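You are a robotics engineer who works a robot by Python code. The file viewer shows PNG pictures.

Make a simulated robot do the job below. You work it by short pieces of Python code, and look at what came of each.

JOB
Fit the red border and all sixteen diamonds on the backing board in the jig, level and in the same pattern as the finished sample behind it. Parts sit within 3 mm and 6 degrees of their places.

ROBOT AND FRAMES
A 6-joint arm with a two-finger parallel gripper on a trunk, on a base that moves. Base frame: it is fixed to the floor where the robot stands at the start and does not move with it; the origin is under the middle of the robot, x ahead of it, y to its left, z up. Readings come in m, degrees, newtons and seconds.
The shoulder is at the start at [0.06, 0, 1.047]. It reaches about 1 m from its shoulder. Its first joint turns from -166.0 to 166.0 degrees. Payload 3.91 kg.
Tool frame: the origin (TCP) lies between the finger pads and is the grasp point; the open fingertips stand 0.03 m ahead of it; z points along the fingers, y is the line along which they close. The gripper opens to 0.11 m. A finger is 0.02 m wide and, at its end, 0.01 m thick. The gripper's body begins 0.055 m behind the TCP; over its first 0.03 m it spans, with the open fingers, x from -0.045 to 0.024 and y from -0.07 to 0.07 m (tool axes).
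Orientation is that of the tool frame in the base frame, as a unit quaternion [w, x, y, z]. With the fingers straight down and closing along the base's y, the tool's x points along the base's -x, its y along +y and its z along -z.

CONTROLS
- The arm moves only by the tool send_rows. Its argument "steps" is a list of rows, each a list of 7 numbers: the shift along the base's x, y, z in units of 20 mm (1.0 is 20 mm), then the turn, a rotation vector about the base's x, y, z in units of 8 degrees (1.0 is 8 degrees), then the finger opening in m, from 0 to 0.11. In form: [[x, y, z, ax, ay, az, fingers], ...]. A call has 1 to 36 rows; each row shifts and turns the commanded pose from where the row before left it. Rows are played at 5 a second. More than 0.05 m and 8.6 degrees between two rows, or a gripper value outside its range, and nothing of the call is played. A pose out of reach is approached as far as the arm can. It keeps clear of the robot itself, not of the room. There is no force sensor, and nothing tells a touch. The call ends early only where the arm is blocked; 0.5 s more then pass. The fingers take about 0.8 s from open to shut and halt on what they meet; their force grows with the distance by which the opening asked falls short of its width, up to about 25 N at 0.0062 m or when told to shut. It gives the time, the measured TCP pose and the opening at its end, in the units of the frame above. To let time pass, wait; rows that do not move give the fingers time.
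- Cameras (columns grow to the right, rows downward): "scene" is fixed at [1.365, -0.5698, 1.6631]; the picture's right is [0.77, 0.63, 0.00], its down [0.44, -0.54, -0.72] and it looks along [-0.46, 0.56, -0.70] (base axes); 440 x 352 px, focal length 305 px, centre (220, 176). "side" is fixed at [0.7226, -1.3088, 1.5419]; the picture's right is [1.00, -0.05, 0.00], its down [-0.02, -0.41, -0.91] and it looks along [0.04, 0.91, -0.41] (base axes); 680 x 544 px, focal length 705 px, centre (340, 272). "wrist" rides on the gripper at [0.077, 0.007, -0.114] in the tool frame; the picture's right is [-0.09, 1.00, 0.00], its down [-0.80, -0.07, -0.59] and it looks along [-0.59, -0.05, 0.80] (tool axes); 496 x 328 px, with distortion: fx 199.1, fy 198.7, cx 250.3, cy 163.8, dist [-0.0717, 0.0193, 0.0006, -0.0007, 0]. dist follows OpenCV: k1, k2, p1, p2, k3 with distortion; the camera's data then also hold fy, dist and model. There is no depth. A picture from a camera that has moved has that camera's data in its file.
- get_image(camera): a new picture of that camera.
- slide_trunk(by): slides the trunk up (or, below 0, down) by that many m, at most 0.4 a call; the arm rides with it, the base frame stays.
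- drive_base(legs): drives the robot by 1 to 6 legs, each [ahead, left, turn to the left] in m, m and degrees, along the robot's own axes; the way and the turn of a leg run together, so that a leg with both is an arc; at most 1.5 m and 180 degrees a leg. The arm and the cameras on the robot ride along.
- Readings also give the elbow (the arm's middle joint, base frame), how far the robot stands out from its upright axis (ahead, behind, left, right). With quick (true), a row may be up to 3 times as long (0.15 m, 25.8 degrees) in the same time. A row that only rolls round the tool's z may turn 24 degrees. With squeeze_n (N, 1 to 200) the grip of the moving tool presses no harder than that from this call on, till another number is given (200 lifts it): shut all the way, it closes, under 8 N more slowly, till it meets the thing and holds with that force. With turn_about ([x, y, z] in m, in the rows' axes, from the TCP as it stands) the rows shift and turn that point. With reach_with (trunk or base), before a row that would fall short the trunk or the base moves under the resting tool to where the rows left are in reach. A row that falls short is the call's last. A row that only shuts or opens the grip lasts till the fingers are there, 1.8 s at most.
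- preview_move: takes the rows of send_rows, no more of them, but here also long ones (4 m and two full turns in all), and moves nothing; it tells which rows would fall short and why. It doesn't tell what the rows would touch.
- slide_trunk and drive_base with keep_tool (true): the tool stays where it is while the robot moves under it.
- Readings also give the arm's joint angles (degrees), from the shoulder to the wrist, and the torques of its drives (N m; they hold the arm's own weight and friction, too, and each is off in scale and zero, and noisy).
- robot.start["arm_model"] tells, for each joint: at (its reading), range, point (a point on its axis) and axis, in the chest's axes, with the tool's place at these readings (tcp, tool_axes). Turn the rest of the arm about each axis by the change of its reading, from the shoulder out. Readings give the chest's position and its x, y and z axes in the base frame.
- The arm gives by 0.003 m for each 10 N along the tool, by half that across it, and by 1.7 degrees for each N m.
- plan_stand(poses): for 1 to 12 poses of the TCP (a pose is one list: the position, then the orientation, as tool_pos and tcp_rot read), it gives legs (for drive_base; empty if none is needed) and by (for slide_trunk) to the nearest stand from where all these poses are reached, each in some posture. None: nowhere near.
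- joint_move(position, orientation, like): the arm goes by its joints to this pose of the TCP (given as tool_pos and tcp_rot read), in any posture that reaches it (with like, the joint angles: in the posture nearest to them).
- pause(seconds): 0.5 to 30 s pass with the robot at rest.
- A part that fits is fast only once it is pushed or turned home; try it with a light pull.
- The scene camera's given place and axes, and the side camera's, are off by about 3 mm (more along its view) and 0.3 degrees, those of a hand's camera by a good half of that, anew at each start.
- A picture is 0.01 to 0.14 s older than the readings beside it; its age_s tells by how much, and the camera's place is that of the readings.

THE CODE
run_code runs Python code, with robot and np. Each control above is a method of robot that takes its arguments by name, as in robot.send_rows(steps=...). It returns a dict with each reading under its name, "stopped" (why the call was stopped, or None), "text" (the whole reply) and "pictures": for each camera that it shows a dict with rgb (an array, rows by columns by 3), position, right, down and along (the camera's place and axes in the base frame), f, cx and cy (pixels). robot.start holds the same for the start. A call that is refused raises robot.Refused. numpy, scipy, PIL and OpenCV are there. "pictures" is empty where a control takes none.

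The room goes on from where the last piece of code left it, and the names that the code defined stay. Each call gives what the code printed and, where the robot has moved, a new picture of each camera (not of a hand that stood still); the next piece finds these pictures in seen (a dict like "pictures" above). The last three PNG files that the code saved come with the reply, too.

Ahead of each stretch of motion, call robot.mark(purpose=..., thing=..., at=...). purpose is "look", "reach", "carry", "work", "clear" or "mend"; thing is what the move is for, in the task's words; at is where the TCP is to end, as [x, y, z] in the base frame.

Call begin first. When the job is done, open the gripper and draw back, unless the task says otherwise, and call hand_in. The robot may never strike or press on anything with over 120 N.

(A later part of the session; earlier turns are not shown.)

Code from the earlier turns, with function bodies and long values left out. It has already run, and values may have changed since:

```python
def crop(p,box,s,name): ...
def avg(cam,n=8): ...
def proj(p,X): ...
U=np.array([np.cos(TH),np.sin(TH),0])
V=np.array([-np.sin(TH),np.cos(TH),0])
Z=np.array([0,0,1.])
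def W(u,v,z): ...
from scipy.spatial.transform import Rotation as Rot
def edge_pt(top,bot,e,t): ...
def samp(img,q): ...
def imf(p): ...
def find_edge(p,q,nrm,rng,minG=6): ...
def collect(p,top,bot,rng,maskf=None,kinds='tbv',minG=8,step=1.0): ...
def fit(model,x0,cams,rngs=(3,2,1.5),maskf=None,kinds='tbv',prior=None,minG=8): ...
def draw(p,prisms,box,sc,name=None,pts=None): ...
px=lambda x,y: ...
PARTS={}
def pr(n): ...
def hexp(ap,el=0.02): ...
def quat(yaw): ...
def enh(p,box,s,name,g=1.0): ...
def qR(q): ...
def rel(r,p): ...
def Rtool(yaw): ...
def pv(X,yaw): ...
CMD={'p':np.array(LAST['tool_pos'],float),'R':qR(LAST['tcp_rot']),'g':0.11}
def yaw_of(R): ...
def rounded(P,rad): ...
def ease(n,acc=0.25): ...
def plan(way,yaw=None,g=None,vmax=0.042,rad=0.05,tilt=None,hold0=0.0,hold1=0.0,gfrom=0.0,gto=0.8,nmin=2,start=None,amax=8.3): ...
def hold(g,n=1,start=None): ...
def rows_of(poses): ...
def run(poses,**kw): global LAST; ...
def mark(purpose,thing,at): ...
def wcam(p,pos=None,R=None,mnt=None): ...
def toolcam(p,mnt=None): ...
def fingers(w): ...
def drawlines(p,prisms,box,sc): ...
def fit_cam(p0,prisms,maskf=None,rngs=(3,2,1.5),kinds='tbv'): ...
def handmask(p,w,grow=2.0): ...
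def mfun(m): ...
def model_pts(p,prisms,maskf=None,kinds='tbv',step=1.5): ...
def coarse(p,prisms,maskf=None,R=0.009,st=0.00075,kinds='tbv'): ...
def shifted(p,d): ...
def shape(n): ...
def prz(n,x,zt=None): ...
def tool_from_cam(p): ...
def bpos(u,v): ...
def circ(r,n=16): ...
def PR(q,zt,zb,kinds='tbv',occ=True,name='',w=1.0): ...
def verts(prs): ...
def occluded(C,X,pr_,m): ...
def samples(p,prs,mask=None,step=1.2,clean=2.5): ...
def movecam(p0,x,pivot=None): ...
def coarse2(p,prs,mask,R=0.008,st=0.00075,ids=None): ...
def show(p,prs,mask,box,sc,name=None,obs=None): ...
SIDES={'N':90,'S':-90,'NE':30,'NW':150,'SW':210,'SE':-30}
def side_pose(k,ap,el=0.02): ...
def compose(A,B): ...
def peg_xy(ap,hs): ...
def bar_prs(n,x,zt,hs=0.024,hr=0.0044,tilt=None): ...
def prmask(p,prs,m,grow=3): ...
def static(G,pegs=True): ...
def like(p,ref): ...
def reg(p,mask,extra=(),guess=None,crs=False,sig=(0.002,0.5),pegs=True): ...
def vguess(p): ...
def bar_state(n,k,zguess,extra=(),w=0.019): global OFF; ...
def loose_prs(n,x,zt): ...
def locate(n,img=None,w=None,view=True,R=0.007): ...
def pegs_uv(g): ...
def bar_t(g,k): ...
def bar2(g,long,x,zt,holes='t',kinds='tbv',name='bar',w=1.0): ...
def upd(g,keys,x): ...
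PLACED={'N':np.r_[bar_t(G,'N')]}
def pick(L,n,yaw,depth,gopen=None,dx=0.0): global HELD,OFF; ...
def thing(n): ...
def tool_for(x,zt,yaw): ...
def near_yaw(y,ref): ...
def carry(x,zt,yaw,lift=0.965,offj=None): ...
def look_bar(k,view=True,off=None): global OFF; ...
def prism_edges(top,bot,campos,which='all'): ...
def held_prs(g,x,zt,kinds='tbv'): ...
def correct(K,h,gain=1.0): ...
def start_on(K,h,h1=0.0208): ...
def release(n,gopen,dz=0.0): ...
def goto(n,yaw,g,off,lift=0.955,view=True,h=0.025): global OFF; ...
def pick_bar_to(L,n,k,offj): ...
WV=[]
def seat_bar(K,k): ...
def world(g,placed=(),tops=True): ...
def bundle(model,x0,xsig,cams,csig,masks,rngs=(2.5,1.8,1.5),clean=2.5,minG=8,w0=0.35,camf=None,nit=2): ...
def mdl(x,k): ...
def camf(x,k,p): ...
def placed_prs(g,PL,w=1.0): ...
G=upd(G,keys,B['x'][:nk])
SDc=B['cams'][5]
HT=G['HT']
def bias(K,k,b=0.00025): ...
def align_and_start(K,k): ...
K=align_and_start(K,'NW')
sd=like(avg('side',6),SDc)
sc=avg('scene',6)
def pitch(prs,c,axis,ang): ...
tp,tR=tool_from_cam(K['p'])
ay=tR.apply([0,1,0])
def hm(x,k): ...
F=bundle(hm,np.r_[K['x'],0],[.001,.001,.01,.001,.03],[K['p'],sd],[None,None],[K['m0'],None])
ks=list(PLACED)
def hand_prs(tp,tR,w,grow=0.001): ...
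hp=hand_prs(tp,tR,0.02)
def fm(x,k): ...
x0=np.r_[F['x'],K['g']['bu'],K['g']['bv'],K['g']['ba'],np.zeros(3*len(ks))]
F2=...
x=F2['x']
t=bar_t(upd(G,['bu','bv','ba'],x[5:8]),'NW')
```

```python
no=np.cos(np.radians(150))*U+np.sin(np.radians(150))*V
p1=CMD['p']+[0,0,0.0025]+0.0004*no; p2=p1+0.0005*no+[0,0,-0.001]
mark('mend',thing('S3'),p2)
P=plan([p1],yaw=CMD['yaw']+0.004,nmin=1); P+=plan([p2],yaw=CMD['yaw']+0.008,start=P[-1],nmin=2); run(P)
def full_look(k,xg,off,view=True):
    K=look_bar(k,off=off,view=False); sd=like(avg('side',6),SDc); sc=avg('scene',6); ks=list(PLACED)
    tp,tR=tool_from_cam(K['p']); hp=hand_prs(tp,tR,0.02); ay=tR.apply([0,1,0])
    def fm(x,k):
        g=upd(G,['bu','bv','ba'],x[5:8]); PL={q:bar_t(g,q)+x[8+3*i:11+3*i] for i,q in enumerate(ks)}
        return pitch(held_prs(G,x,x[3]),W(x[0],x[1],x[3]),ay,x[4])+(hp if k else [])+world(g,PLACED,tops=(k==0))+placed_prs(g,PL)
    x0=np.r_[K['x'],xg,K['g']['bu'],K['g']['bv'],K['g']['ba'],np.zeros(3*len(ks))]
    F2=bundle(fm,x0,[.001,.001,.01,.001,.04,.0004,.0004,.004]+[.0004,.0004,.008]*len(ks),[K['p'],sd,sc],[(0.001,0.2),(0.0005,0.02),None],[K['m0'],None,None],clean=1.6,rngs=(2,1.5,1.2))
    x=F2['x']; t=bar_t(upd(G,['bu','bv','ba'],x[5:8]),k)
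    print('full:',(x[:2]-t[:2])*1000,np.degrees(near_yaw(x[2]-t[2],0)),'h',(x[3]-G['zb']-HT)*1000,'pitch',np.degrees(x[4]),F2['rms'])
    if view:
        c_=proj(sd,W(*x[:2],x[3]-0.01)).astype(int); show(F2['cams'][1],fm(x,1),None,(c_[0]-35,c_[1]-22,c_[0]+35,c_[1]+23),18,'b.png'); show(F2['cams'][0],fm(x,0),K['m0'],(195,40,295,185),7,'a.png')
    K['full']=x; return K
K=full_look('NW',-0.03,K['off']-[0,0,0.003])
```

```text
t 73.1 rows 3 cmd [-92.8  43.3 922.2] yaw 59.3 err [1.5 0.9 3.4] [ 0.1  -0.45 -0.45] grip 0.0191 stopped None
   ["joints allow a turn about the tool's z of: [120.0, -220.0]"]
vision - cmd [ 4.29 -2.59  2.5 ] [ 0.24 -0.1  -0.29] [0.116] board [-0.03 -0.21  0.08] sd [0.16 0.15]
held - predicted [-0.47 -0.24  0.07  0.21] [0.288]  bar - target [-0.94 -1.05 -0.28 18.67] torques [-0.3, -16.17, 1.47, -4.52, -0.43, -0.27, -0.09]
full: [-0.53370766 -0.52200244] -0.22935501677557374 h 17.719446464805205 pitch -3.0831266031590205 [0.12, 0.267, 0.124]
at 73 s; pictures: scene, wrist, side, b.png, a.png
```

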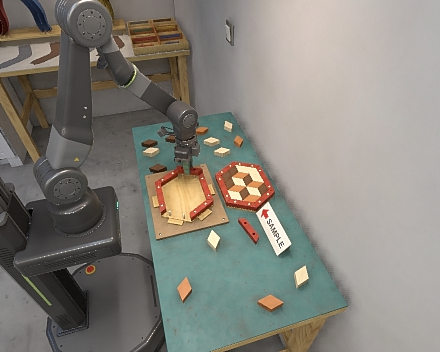

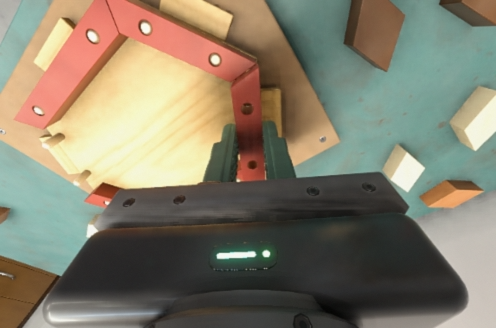

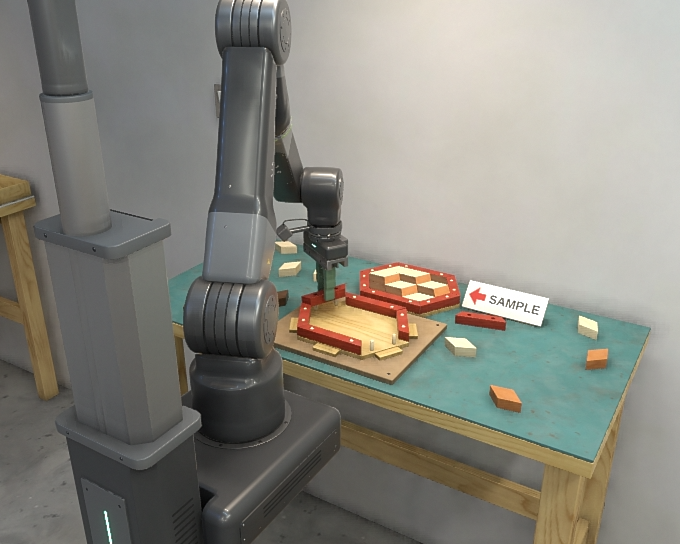

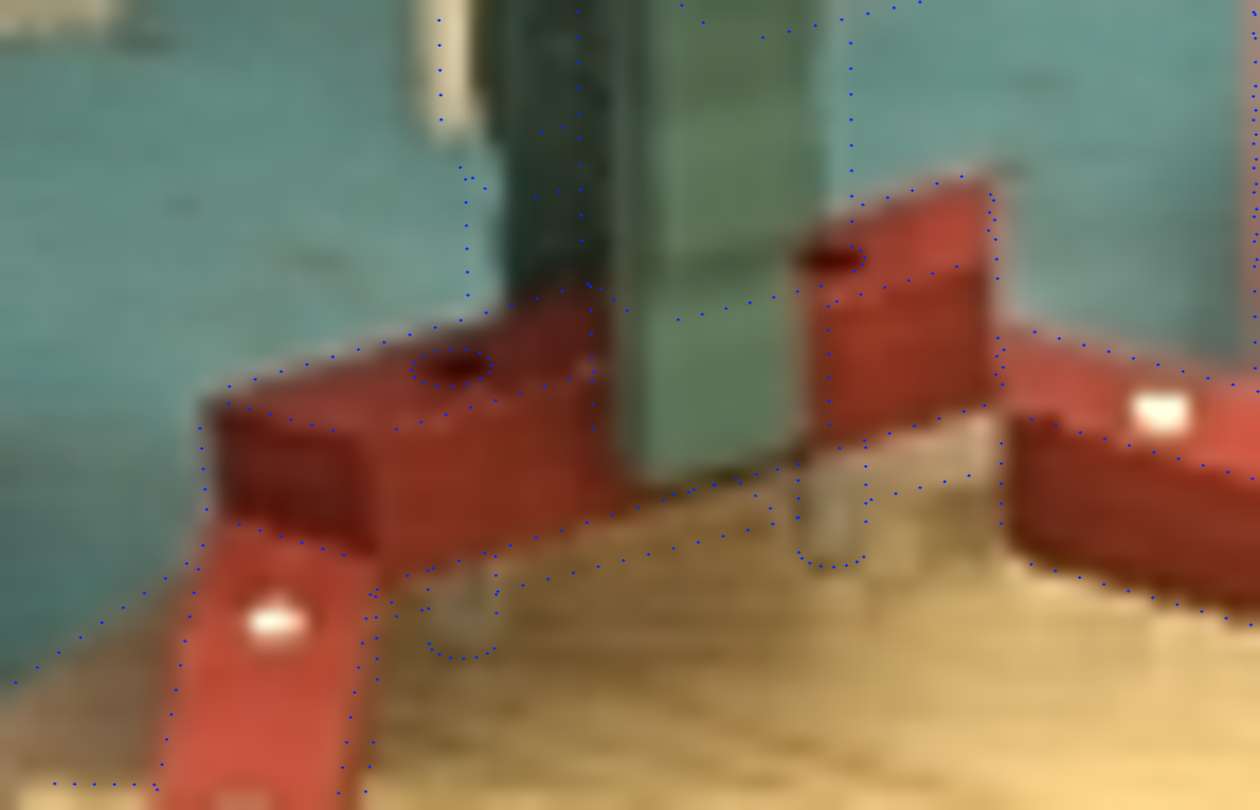

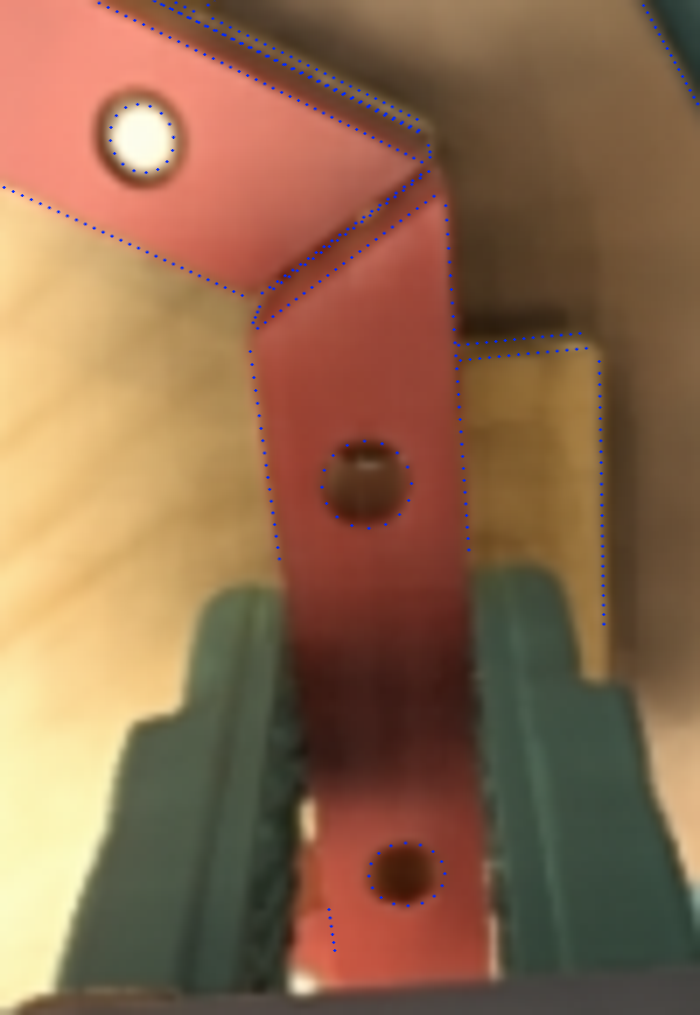

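```python
al=np.cos(np.radians(60))*U+np.sin(np.radians(60))*V
p1=CMD['p']+[0,0,0.0035]-0.0005*al
mark('mend',thing('S3'),p1)
run(plan([p1],nmin=2))
K=full_look('NW',-0.04,K['off']-[0,0,0.002])
```

```text
t 74.1 rows 2 cmd [-93.1  42.9 925.7] yaw 59.3 err [1.8 0.4 1.9] [ 0.05 -0.22 -0.34] grip 0.0191 stopped None
   ["joints allow a turn about the tool's z of: [120.0, -220.0]"]
vision - cmd [ 4.5  -1.84  1.07] [ 0.2   0.14 -0.23] [0.107] board [-0.08 -0.   -0.01] sd [0.16 0.15]
held - predicted [-0.46 -0.18  0.09  0.22] [0.313]  bar - target [-1.08 -1.04 -0.1  20.77] torques [-0.25, -17.89, 1.42, -4.16, -0.59, -0.03, -0.09]
full: [-0.67413154 -0.62190324] -0.12977079850201637 h 19.710419045794886 pitch -2.9609208499508854 [0.124, 0.241, 0.126]
at 74 s; pictures: scene, wrist, side, b.png, a.png
```

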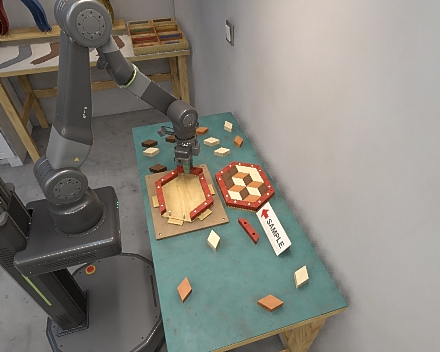

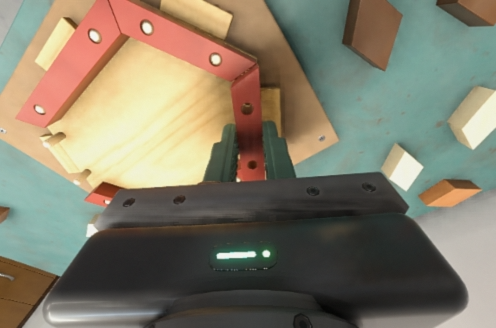

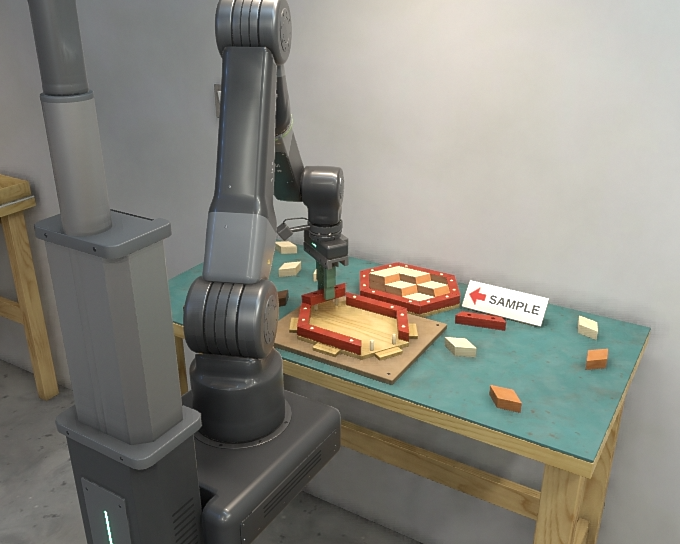

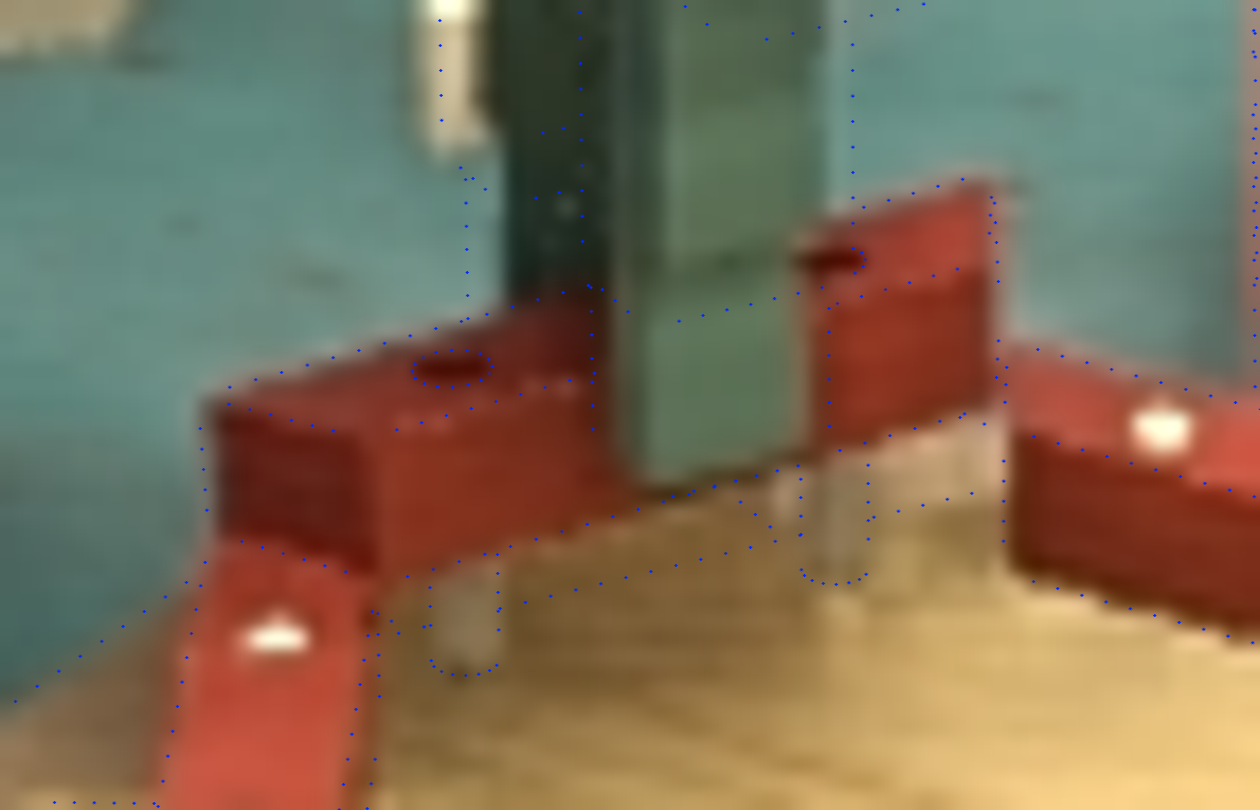

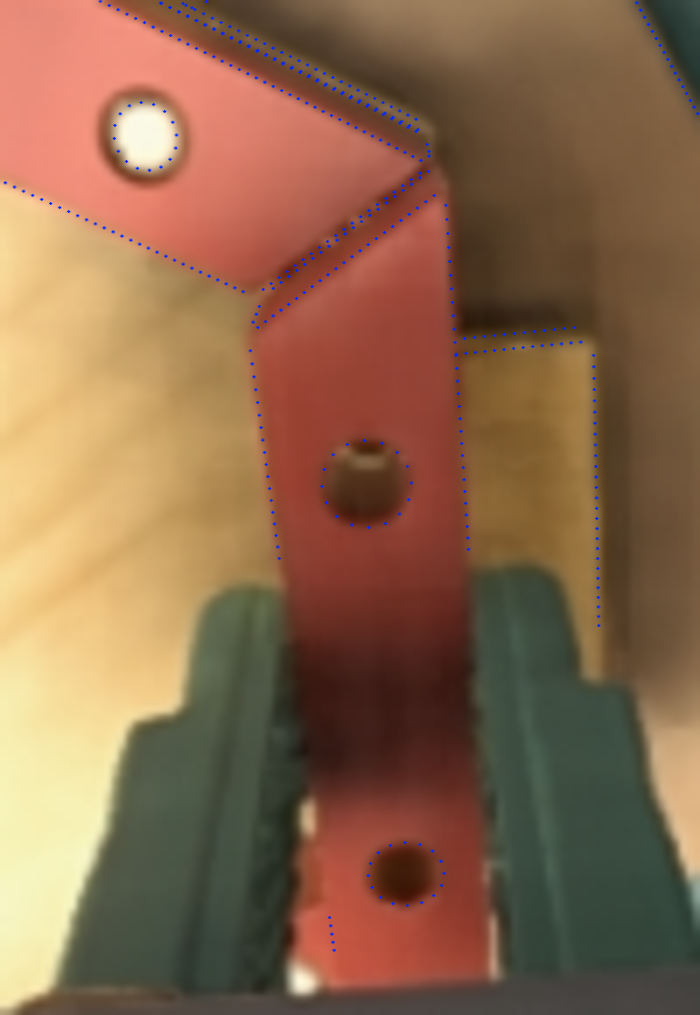

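```python
ay=CMD['R'].apply([0,1,0]); tl=ay*np.radians(2.6)
p1=CMD['p']+(0.00175-0.0004)*al+0.0002*no; p2=p1+[0,0,-0.0055]
mark('mend',thing('S3'),p2)
P=plan([p1],tilt=tl,nmin=2); P+=plan([p2],tilt=tl,start=P[-1],nmin=3); run(P)
K=full_look('NW',0.0,K['off'])
```

```text
t 75.4 rows 5 cmd [-92.6  44.2 920.2] yaw 59.3 err [0.9 1.7 1.5] [-0.06 -0.26 -0.09] grip 0.0191 stopped None
   ["joints allow a turn about the tool's z of: [120.0, -220.0]"]
vision - cmd [ 4.27 -1.08 -0.27] [0.1  0.09 0.15] [0.098] board [-0.25 -0.01 -0.01] sd [0.15 0.14]
held - predicted [-0.13  0.09  0.12 -0.14] [0.379]  bar - target [-0.74  0.46  0.3  13.62] torques [-0.38, -18.3, 1.33, -5.1, -0.45, -0.21, -0.1]
full: [-0.50615139  0.74310381] 0.2618796084188481 h 12.616182336211795 pitch -0.27403579344322987 [0.112, 0.243, 0.122]
at 75 s; pictures: scene, wrist, side, b.png, a.png
```

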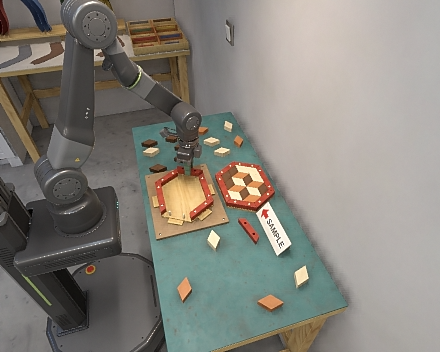

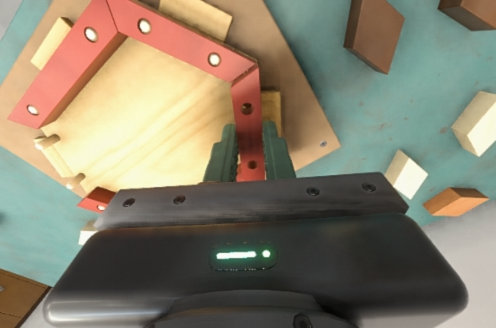

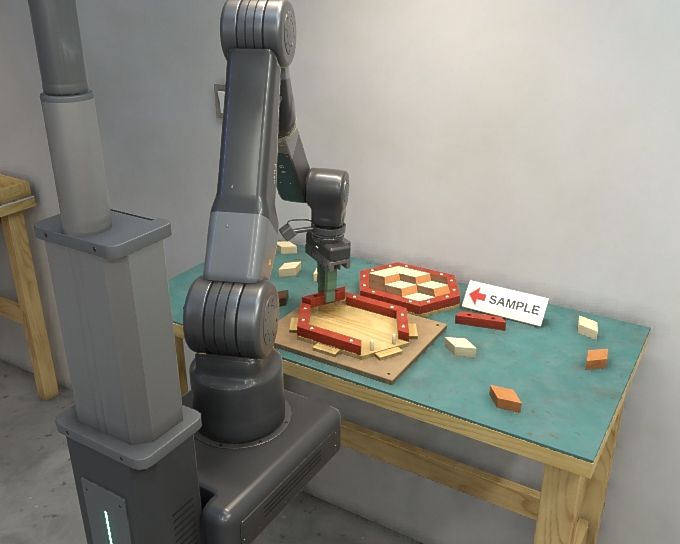

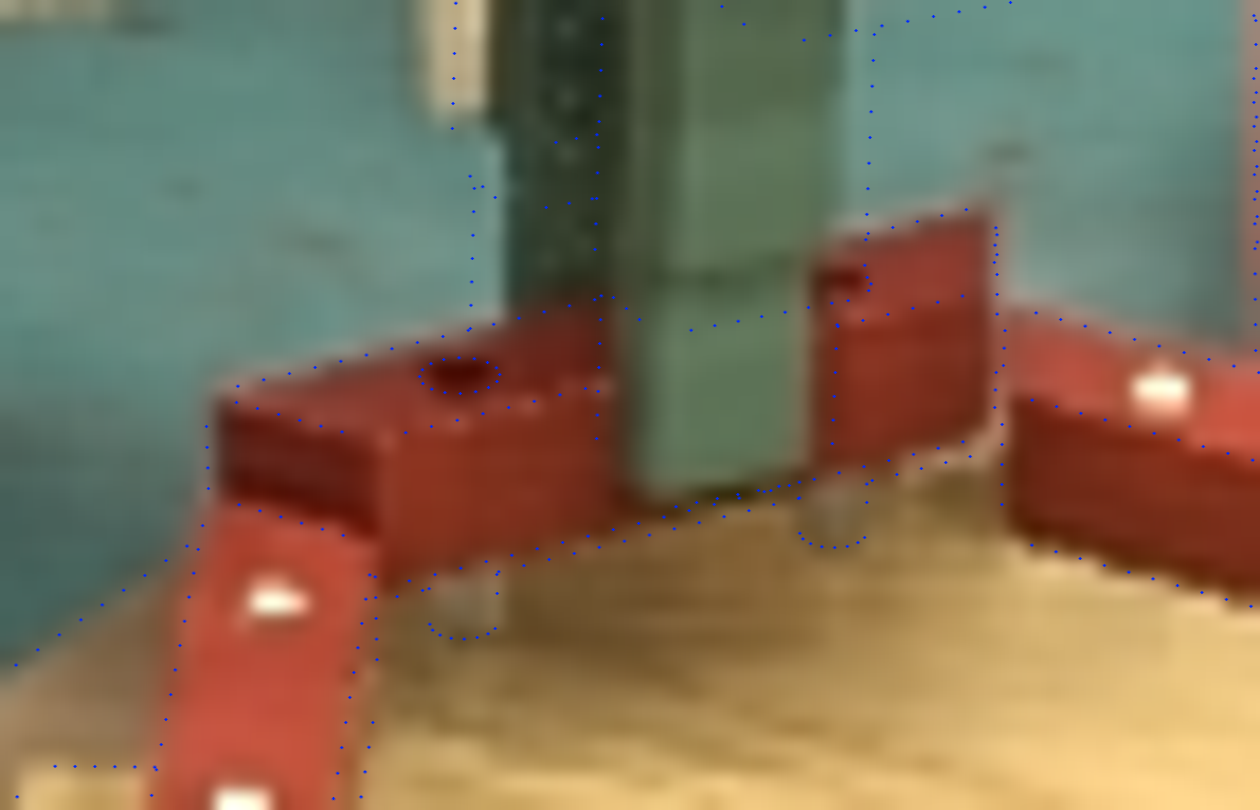

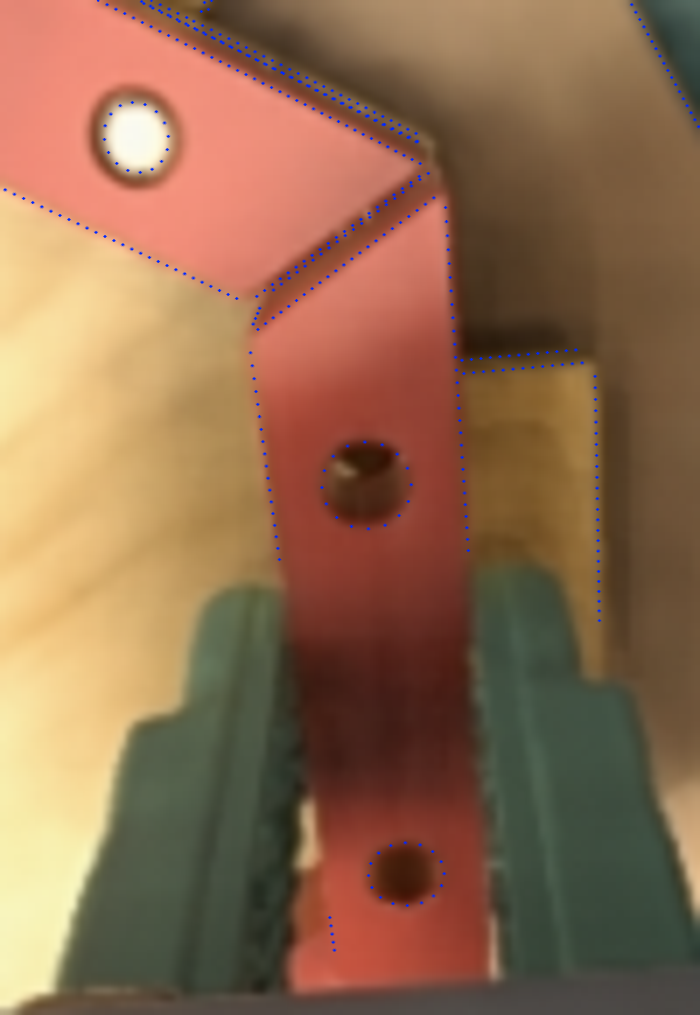

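```python
p2=CMD['p']+[0,0,-0.0128-0.003]-0.0004*no-0.0002*al
mark('work',thing('S3'),p2); run(plan([p2],vmax=0.006,tilt=tl))
K2=look_bar('NW',off=K['off']+[0,0,0.0025],view=False); crop(K2['p'],(190,30,320,190),5,'b.png'); WV.append(K)
assert abs(K2['e'][3])<0.002
PLACED['NW']=bar_t(G,'NW')
mark('clear',thing('S3'),CMD['p']+[0,0,0.002]); P=plan([CMD['p']+[0,0,0.002]],nmin=1,tilt=tl); P+=hold(0.029,1,P[-1]); run(P)
LC=goto('S1',PARTS['S1'][2],0.032,0.005*U-0.001*V+0.0005*Z,lift=0.96)
```

```text
t 76.4 rows 4 cmd [-92.3  43.8 904.4] yaw 59.3 err [2.  1.  3.2] [0.12 0.01 0.02] grip 0.0191 stopped None
   ["joints allow a turn about the tool's z of: [120.0, -220.0]"]
vision - cmd [ 4.49 -1.37  3.01] [0.13 0.34 0.19] [0.115] board [-0.3  -0.01 -0.01] sd [0.14 0.14]
held - predicted [-0.49 -0.85 -0.19 -0.61] [0.13]  bar - target [-0.66 -1.14  0.05  0.64] torques [-0.14, -15.6, 1.62, -2.74, -0.34, 0.26, -0.14]
t 77.3 rows 2 cmd [-92.3  43.8 906.4] yaw 59.3 err [0.3 0.6 1.7] [0.07 0.24 0.02] grip 0.0287 stopped None
   ["joints allow a turn about the tool's z of: [120.0, -220.0]"]
t 80.2 rows 11 cmd [195.6 172.2 921. ] yaw 13.1 err [0.6 3.1 3.1] [ 0.13  0.09 -0.08] grip 0.0321 stopped None
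   ["joints allow a turn about the tool's z of: [110.0, -230.0]"]
S1 vision - cmd [2.76 0.9  2.09] [ 0.14  0.08 -0.1 ] [0.108] part moved [-0.1  -0.42 -0.07] n 342 sdz 0.58
at 80 s; pictures: scene, wrist, side, b.png, a.png
```

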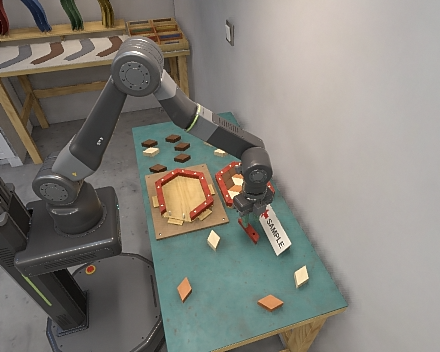

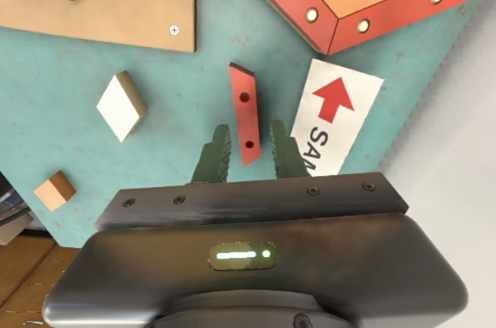

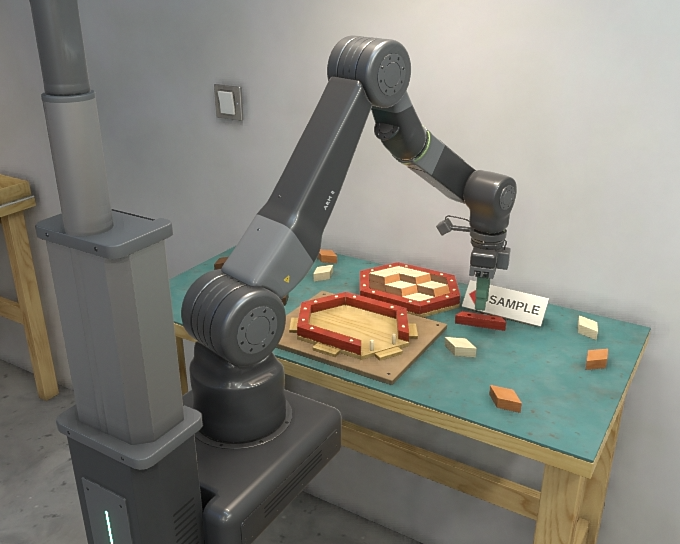

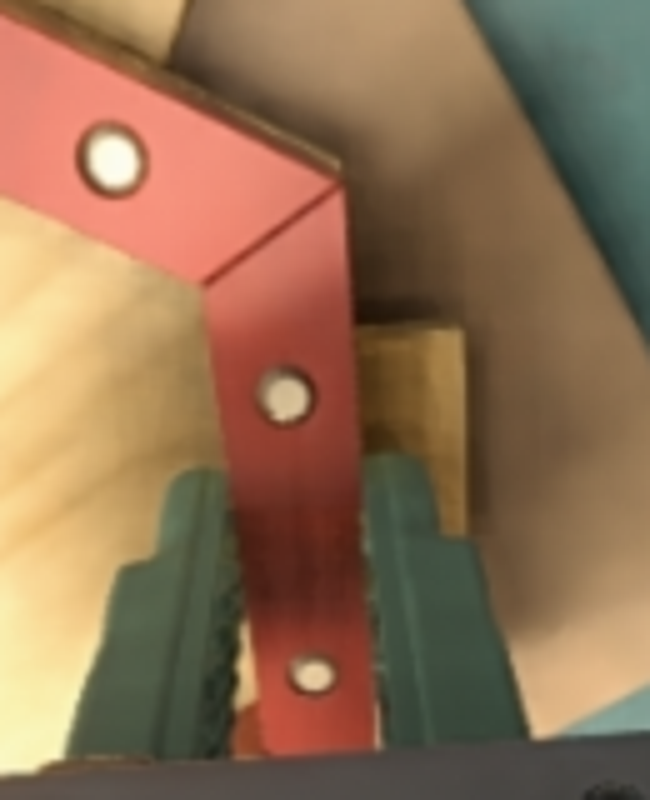

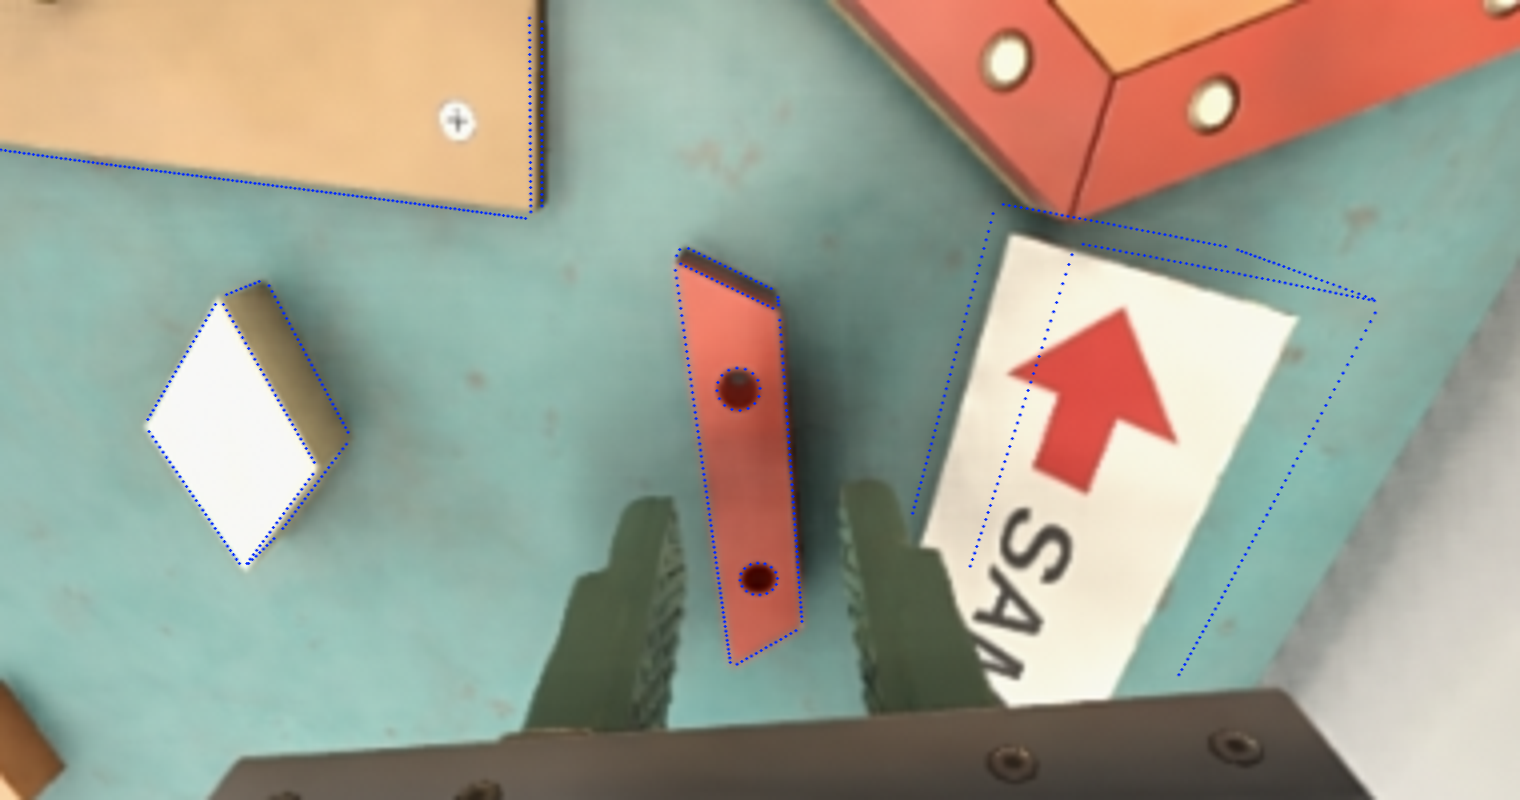

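```python
LC['c']=LC['c']+[0,0,0.001]
K=pick_bar_to(LC,'S1','SE',0.005*U-0.0012*V+0.0008*Z)
K=full_look('SE',0.0,K['off'])
```

```text
t 82.0 rows 5 cmd [197.8 169.9 884.4] yaw 13.1 err [1.6 2.2 1.6] [0.04 0.23 0.  ] grip 0.0192 stopped None
   ["joints allow a turn about the tool's z of: [110.0, -230.0]"]
S1 vision - cmd [4.33 0.39 1.04] [ 0.19  0.1  -0.06] [0.221] part moved [-0.05 -0.94  0.09] n 298 sdz 0.53
held top centre in tool [ 1.47  0.26 18.95] angle 0.12
t 84.4 rows 10 cmd [ 84.3 -38.  928.6] yaw 59.3 err [ 3.8 -1.7  1.8] [ 0.14 -0.09  0.05] grip 0.0192 stopped None
   ["joints allow a turn about the tool's z of: [140.0, -190.0]"]
vision - cmd [ 7.12 -3.09  1.38] [0.28 0.05 0.14] [0.089] board [ 0.03 -0.22 -0.08] sd [0.23 0.21]
held - predicted [ 0.25  0.06 -0.12  0.02] [0.15]  bar - target [ 2.38 -1.41  0.1  24.61] torques [-0.19, -14.7, 1.33, -3.89, -0.43, 0.07, -0.1]
vision - cmd [ 7.15 -3.09  1.37] [0.27 0.07 0.15] [0.087] board [ 0.04 -0.22 -0.07] sd [0.23 0.21]
held - predicted [ 0.24  0.06 -0.11  0.03] [0.15]  bar - target [ 2.38 -1.42  0.11 24.61] torques [-0.19, -14.7, 1.33, -3.89, -0.43, 0.07, -0.1]
full: [ 2.66173774 -1.60105154] 0.08639028173421547 h 24.629767981681297 pitch 0.00035929614189791627 [0.093, 0.209, 0.119]
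at 84 s; pictures: scene, wrist, side, b.png, a.png
```

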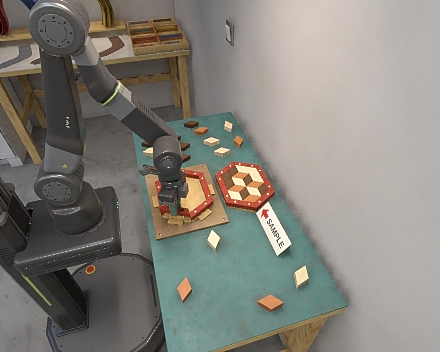

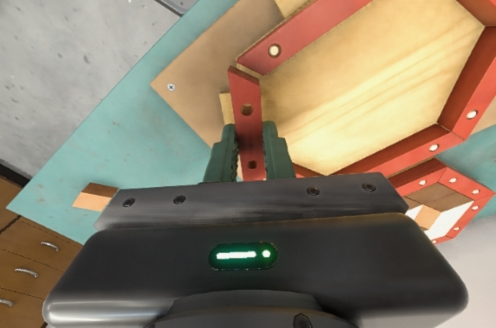

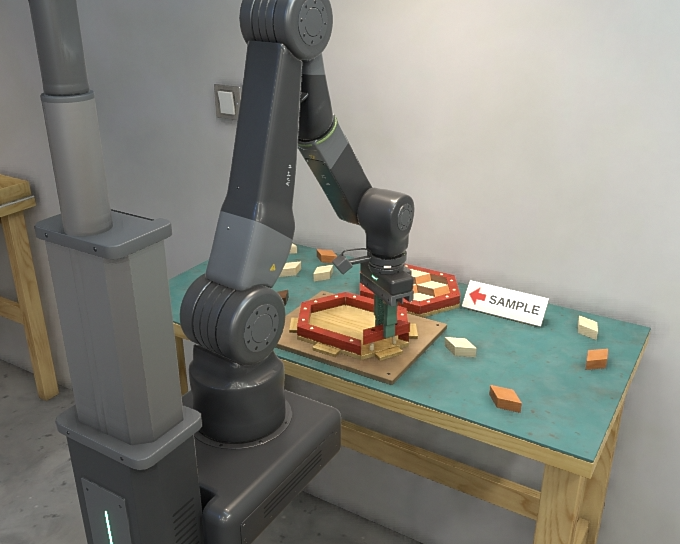

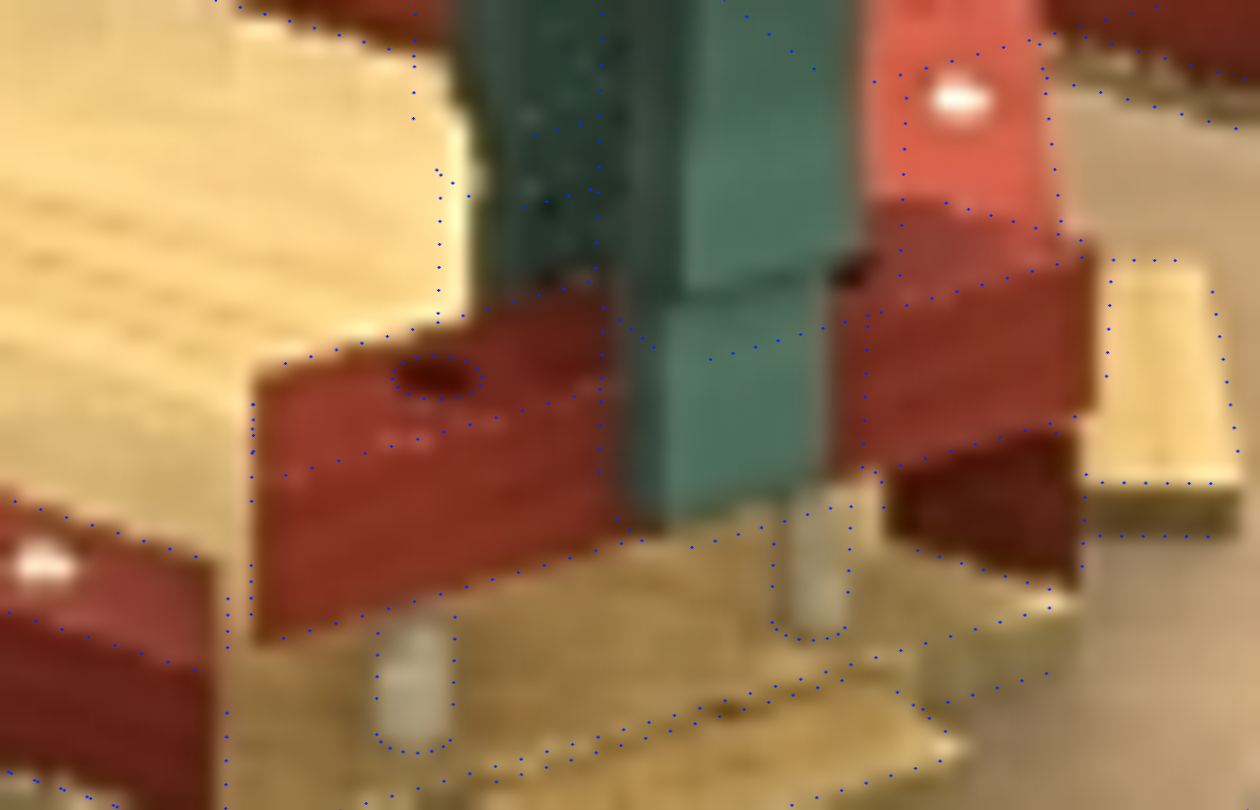

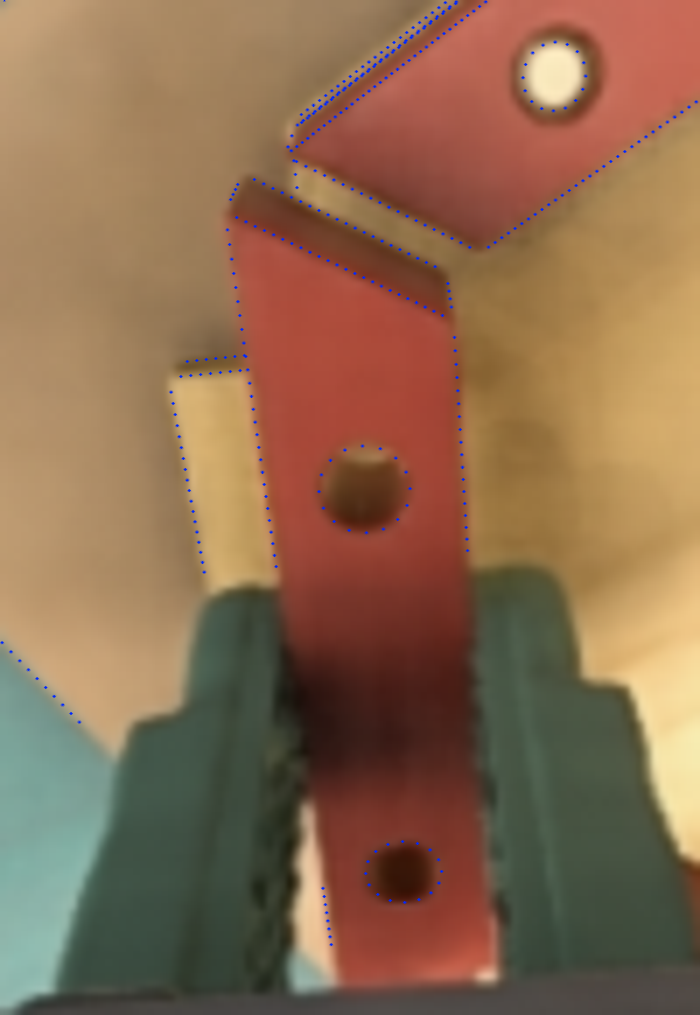

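```python
correct(bias(K,'SE',0.0006),0.0212)
K=look_bar('SE',off=K['off'])
```

```text
t 85.4 rows 3 cmd [ 82.5 -36.9 925.2] yaw 59.1 err [ 1.3 -0.5  0.3] [ 0.14 -0.09  0.05] grip 0.0192 stopped None
   ["joints allow a turn about the tool's z of: [140.0, -190.0]"]
vision - cmd [ 5.39 -2.36 -0.06] [0.28 0.02 0.19] [0.086] board [ 0.01 -0.18 -0.06] sd [0.23 0.21]
held - predicted [ 0.28  0.08 -0.08 -0.01] [0.138]  bar - target [-1.16  0.4   0.07 19.73] torques [-0.91, -14.67, 1.35, -3.42, -0.43, 0.05, -0.09]
at 85 s; pictures: scene, wrist, side, a.png
```

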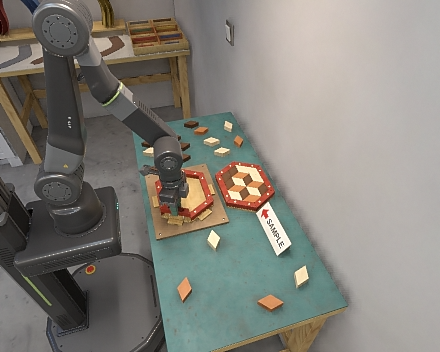

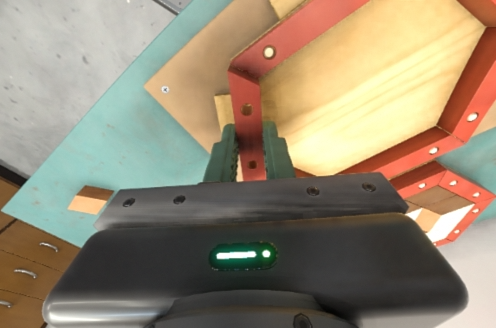

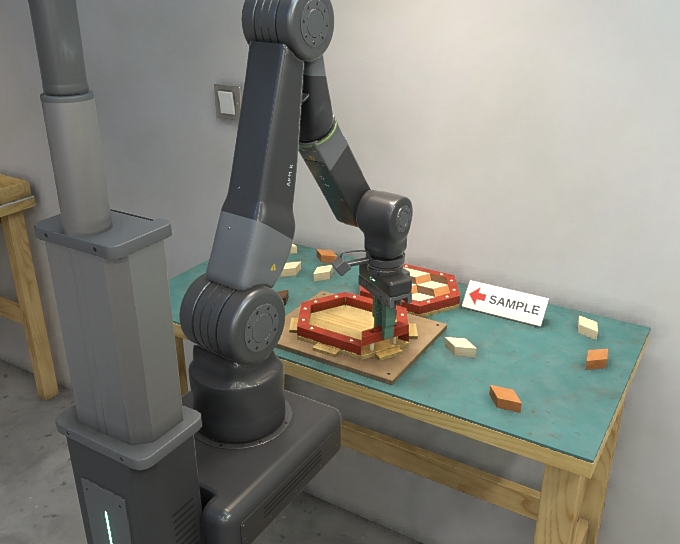

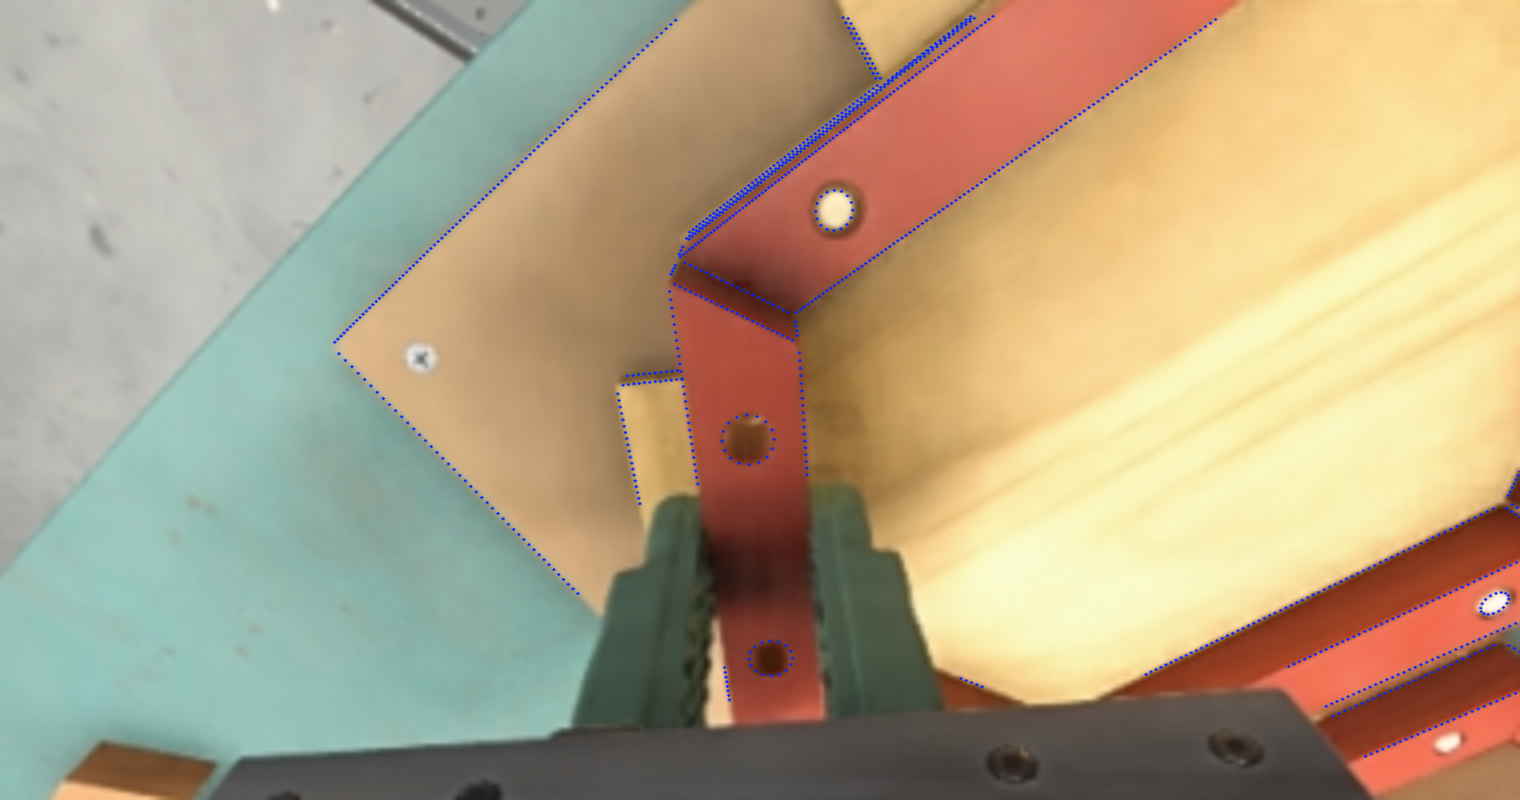

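```python
Kb=bias(K,'SE',0.0005); e=Kb['e']
p1=CMD['p']-(e[0]*U+e[1]*V)+[0,0,0.0003]; p2=p1+[0,0,-0.0045]
mark('carry',thing('S1'),p2)
P=plan([p1],nmin=1); P+=plan([p2],start=P[-1],nmin=2); run(P)
K=look_bar('SE',off=K['off'])
```

```text
t 86.4 rows 3 cmd [ 84.1 -37.5 921. ] yaw 59.1 err [ 1.4 -0.1  0.2] [ 0.14 -0.09  0.05] grip 0.0192 stopped None
   ["joints allow a turn about the tool's z of: [140.0, -190.0]"]
vision - cmd [ 5.16 -1.57  0.33] [0.28 0.02 0.17] [0.084] board [ 0.07 -0.01 -0.01] sd [0.23 0.2 ]
held - predicted [ 0.32  0.11 -0.03 -0.1 ] [0.166]  bar - target [ 0.14  0.32  0.04 15.83] torques [-0.86, -14.27, 1.33, -3.97, -0.62, 0.05, -0.03]
at 86 s; pictures: scene, wrist, side, a.png
```

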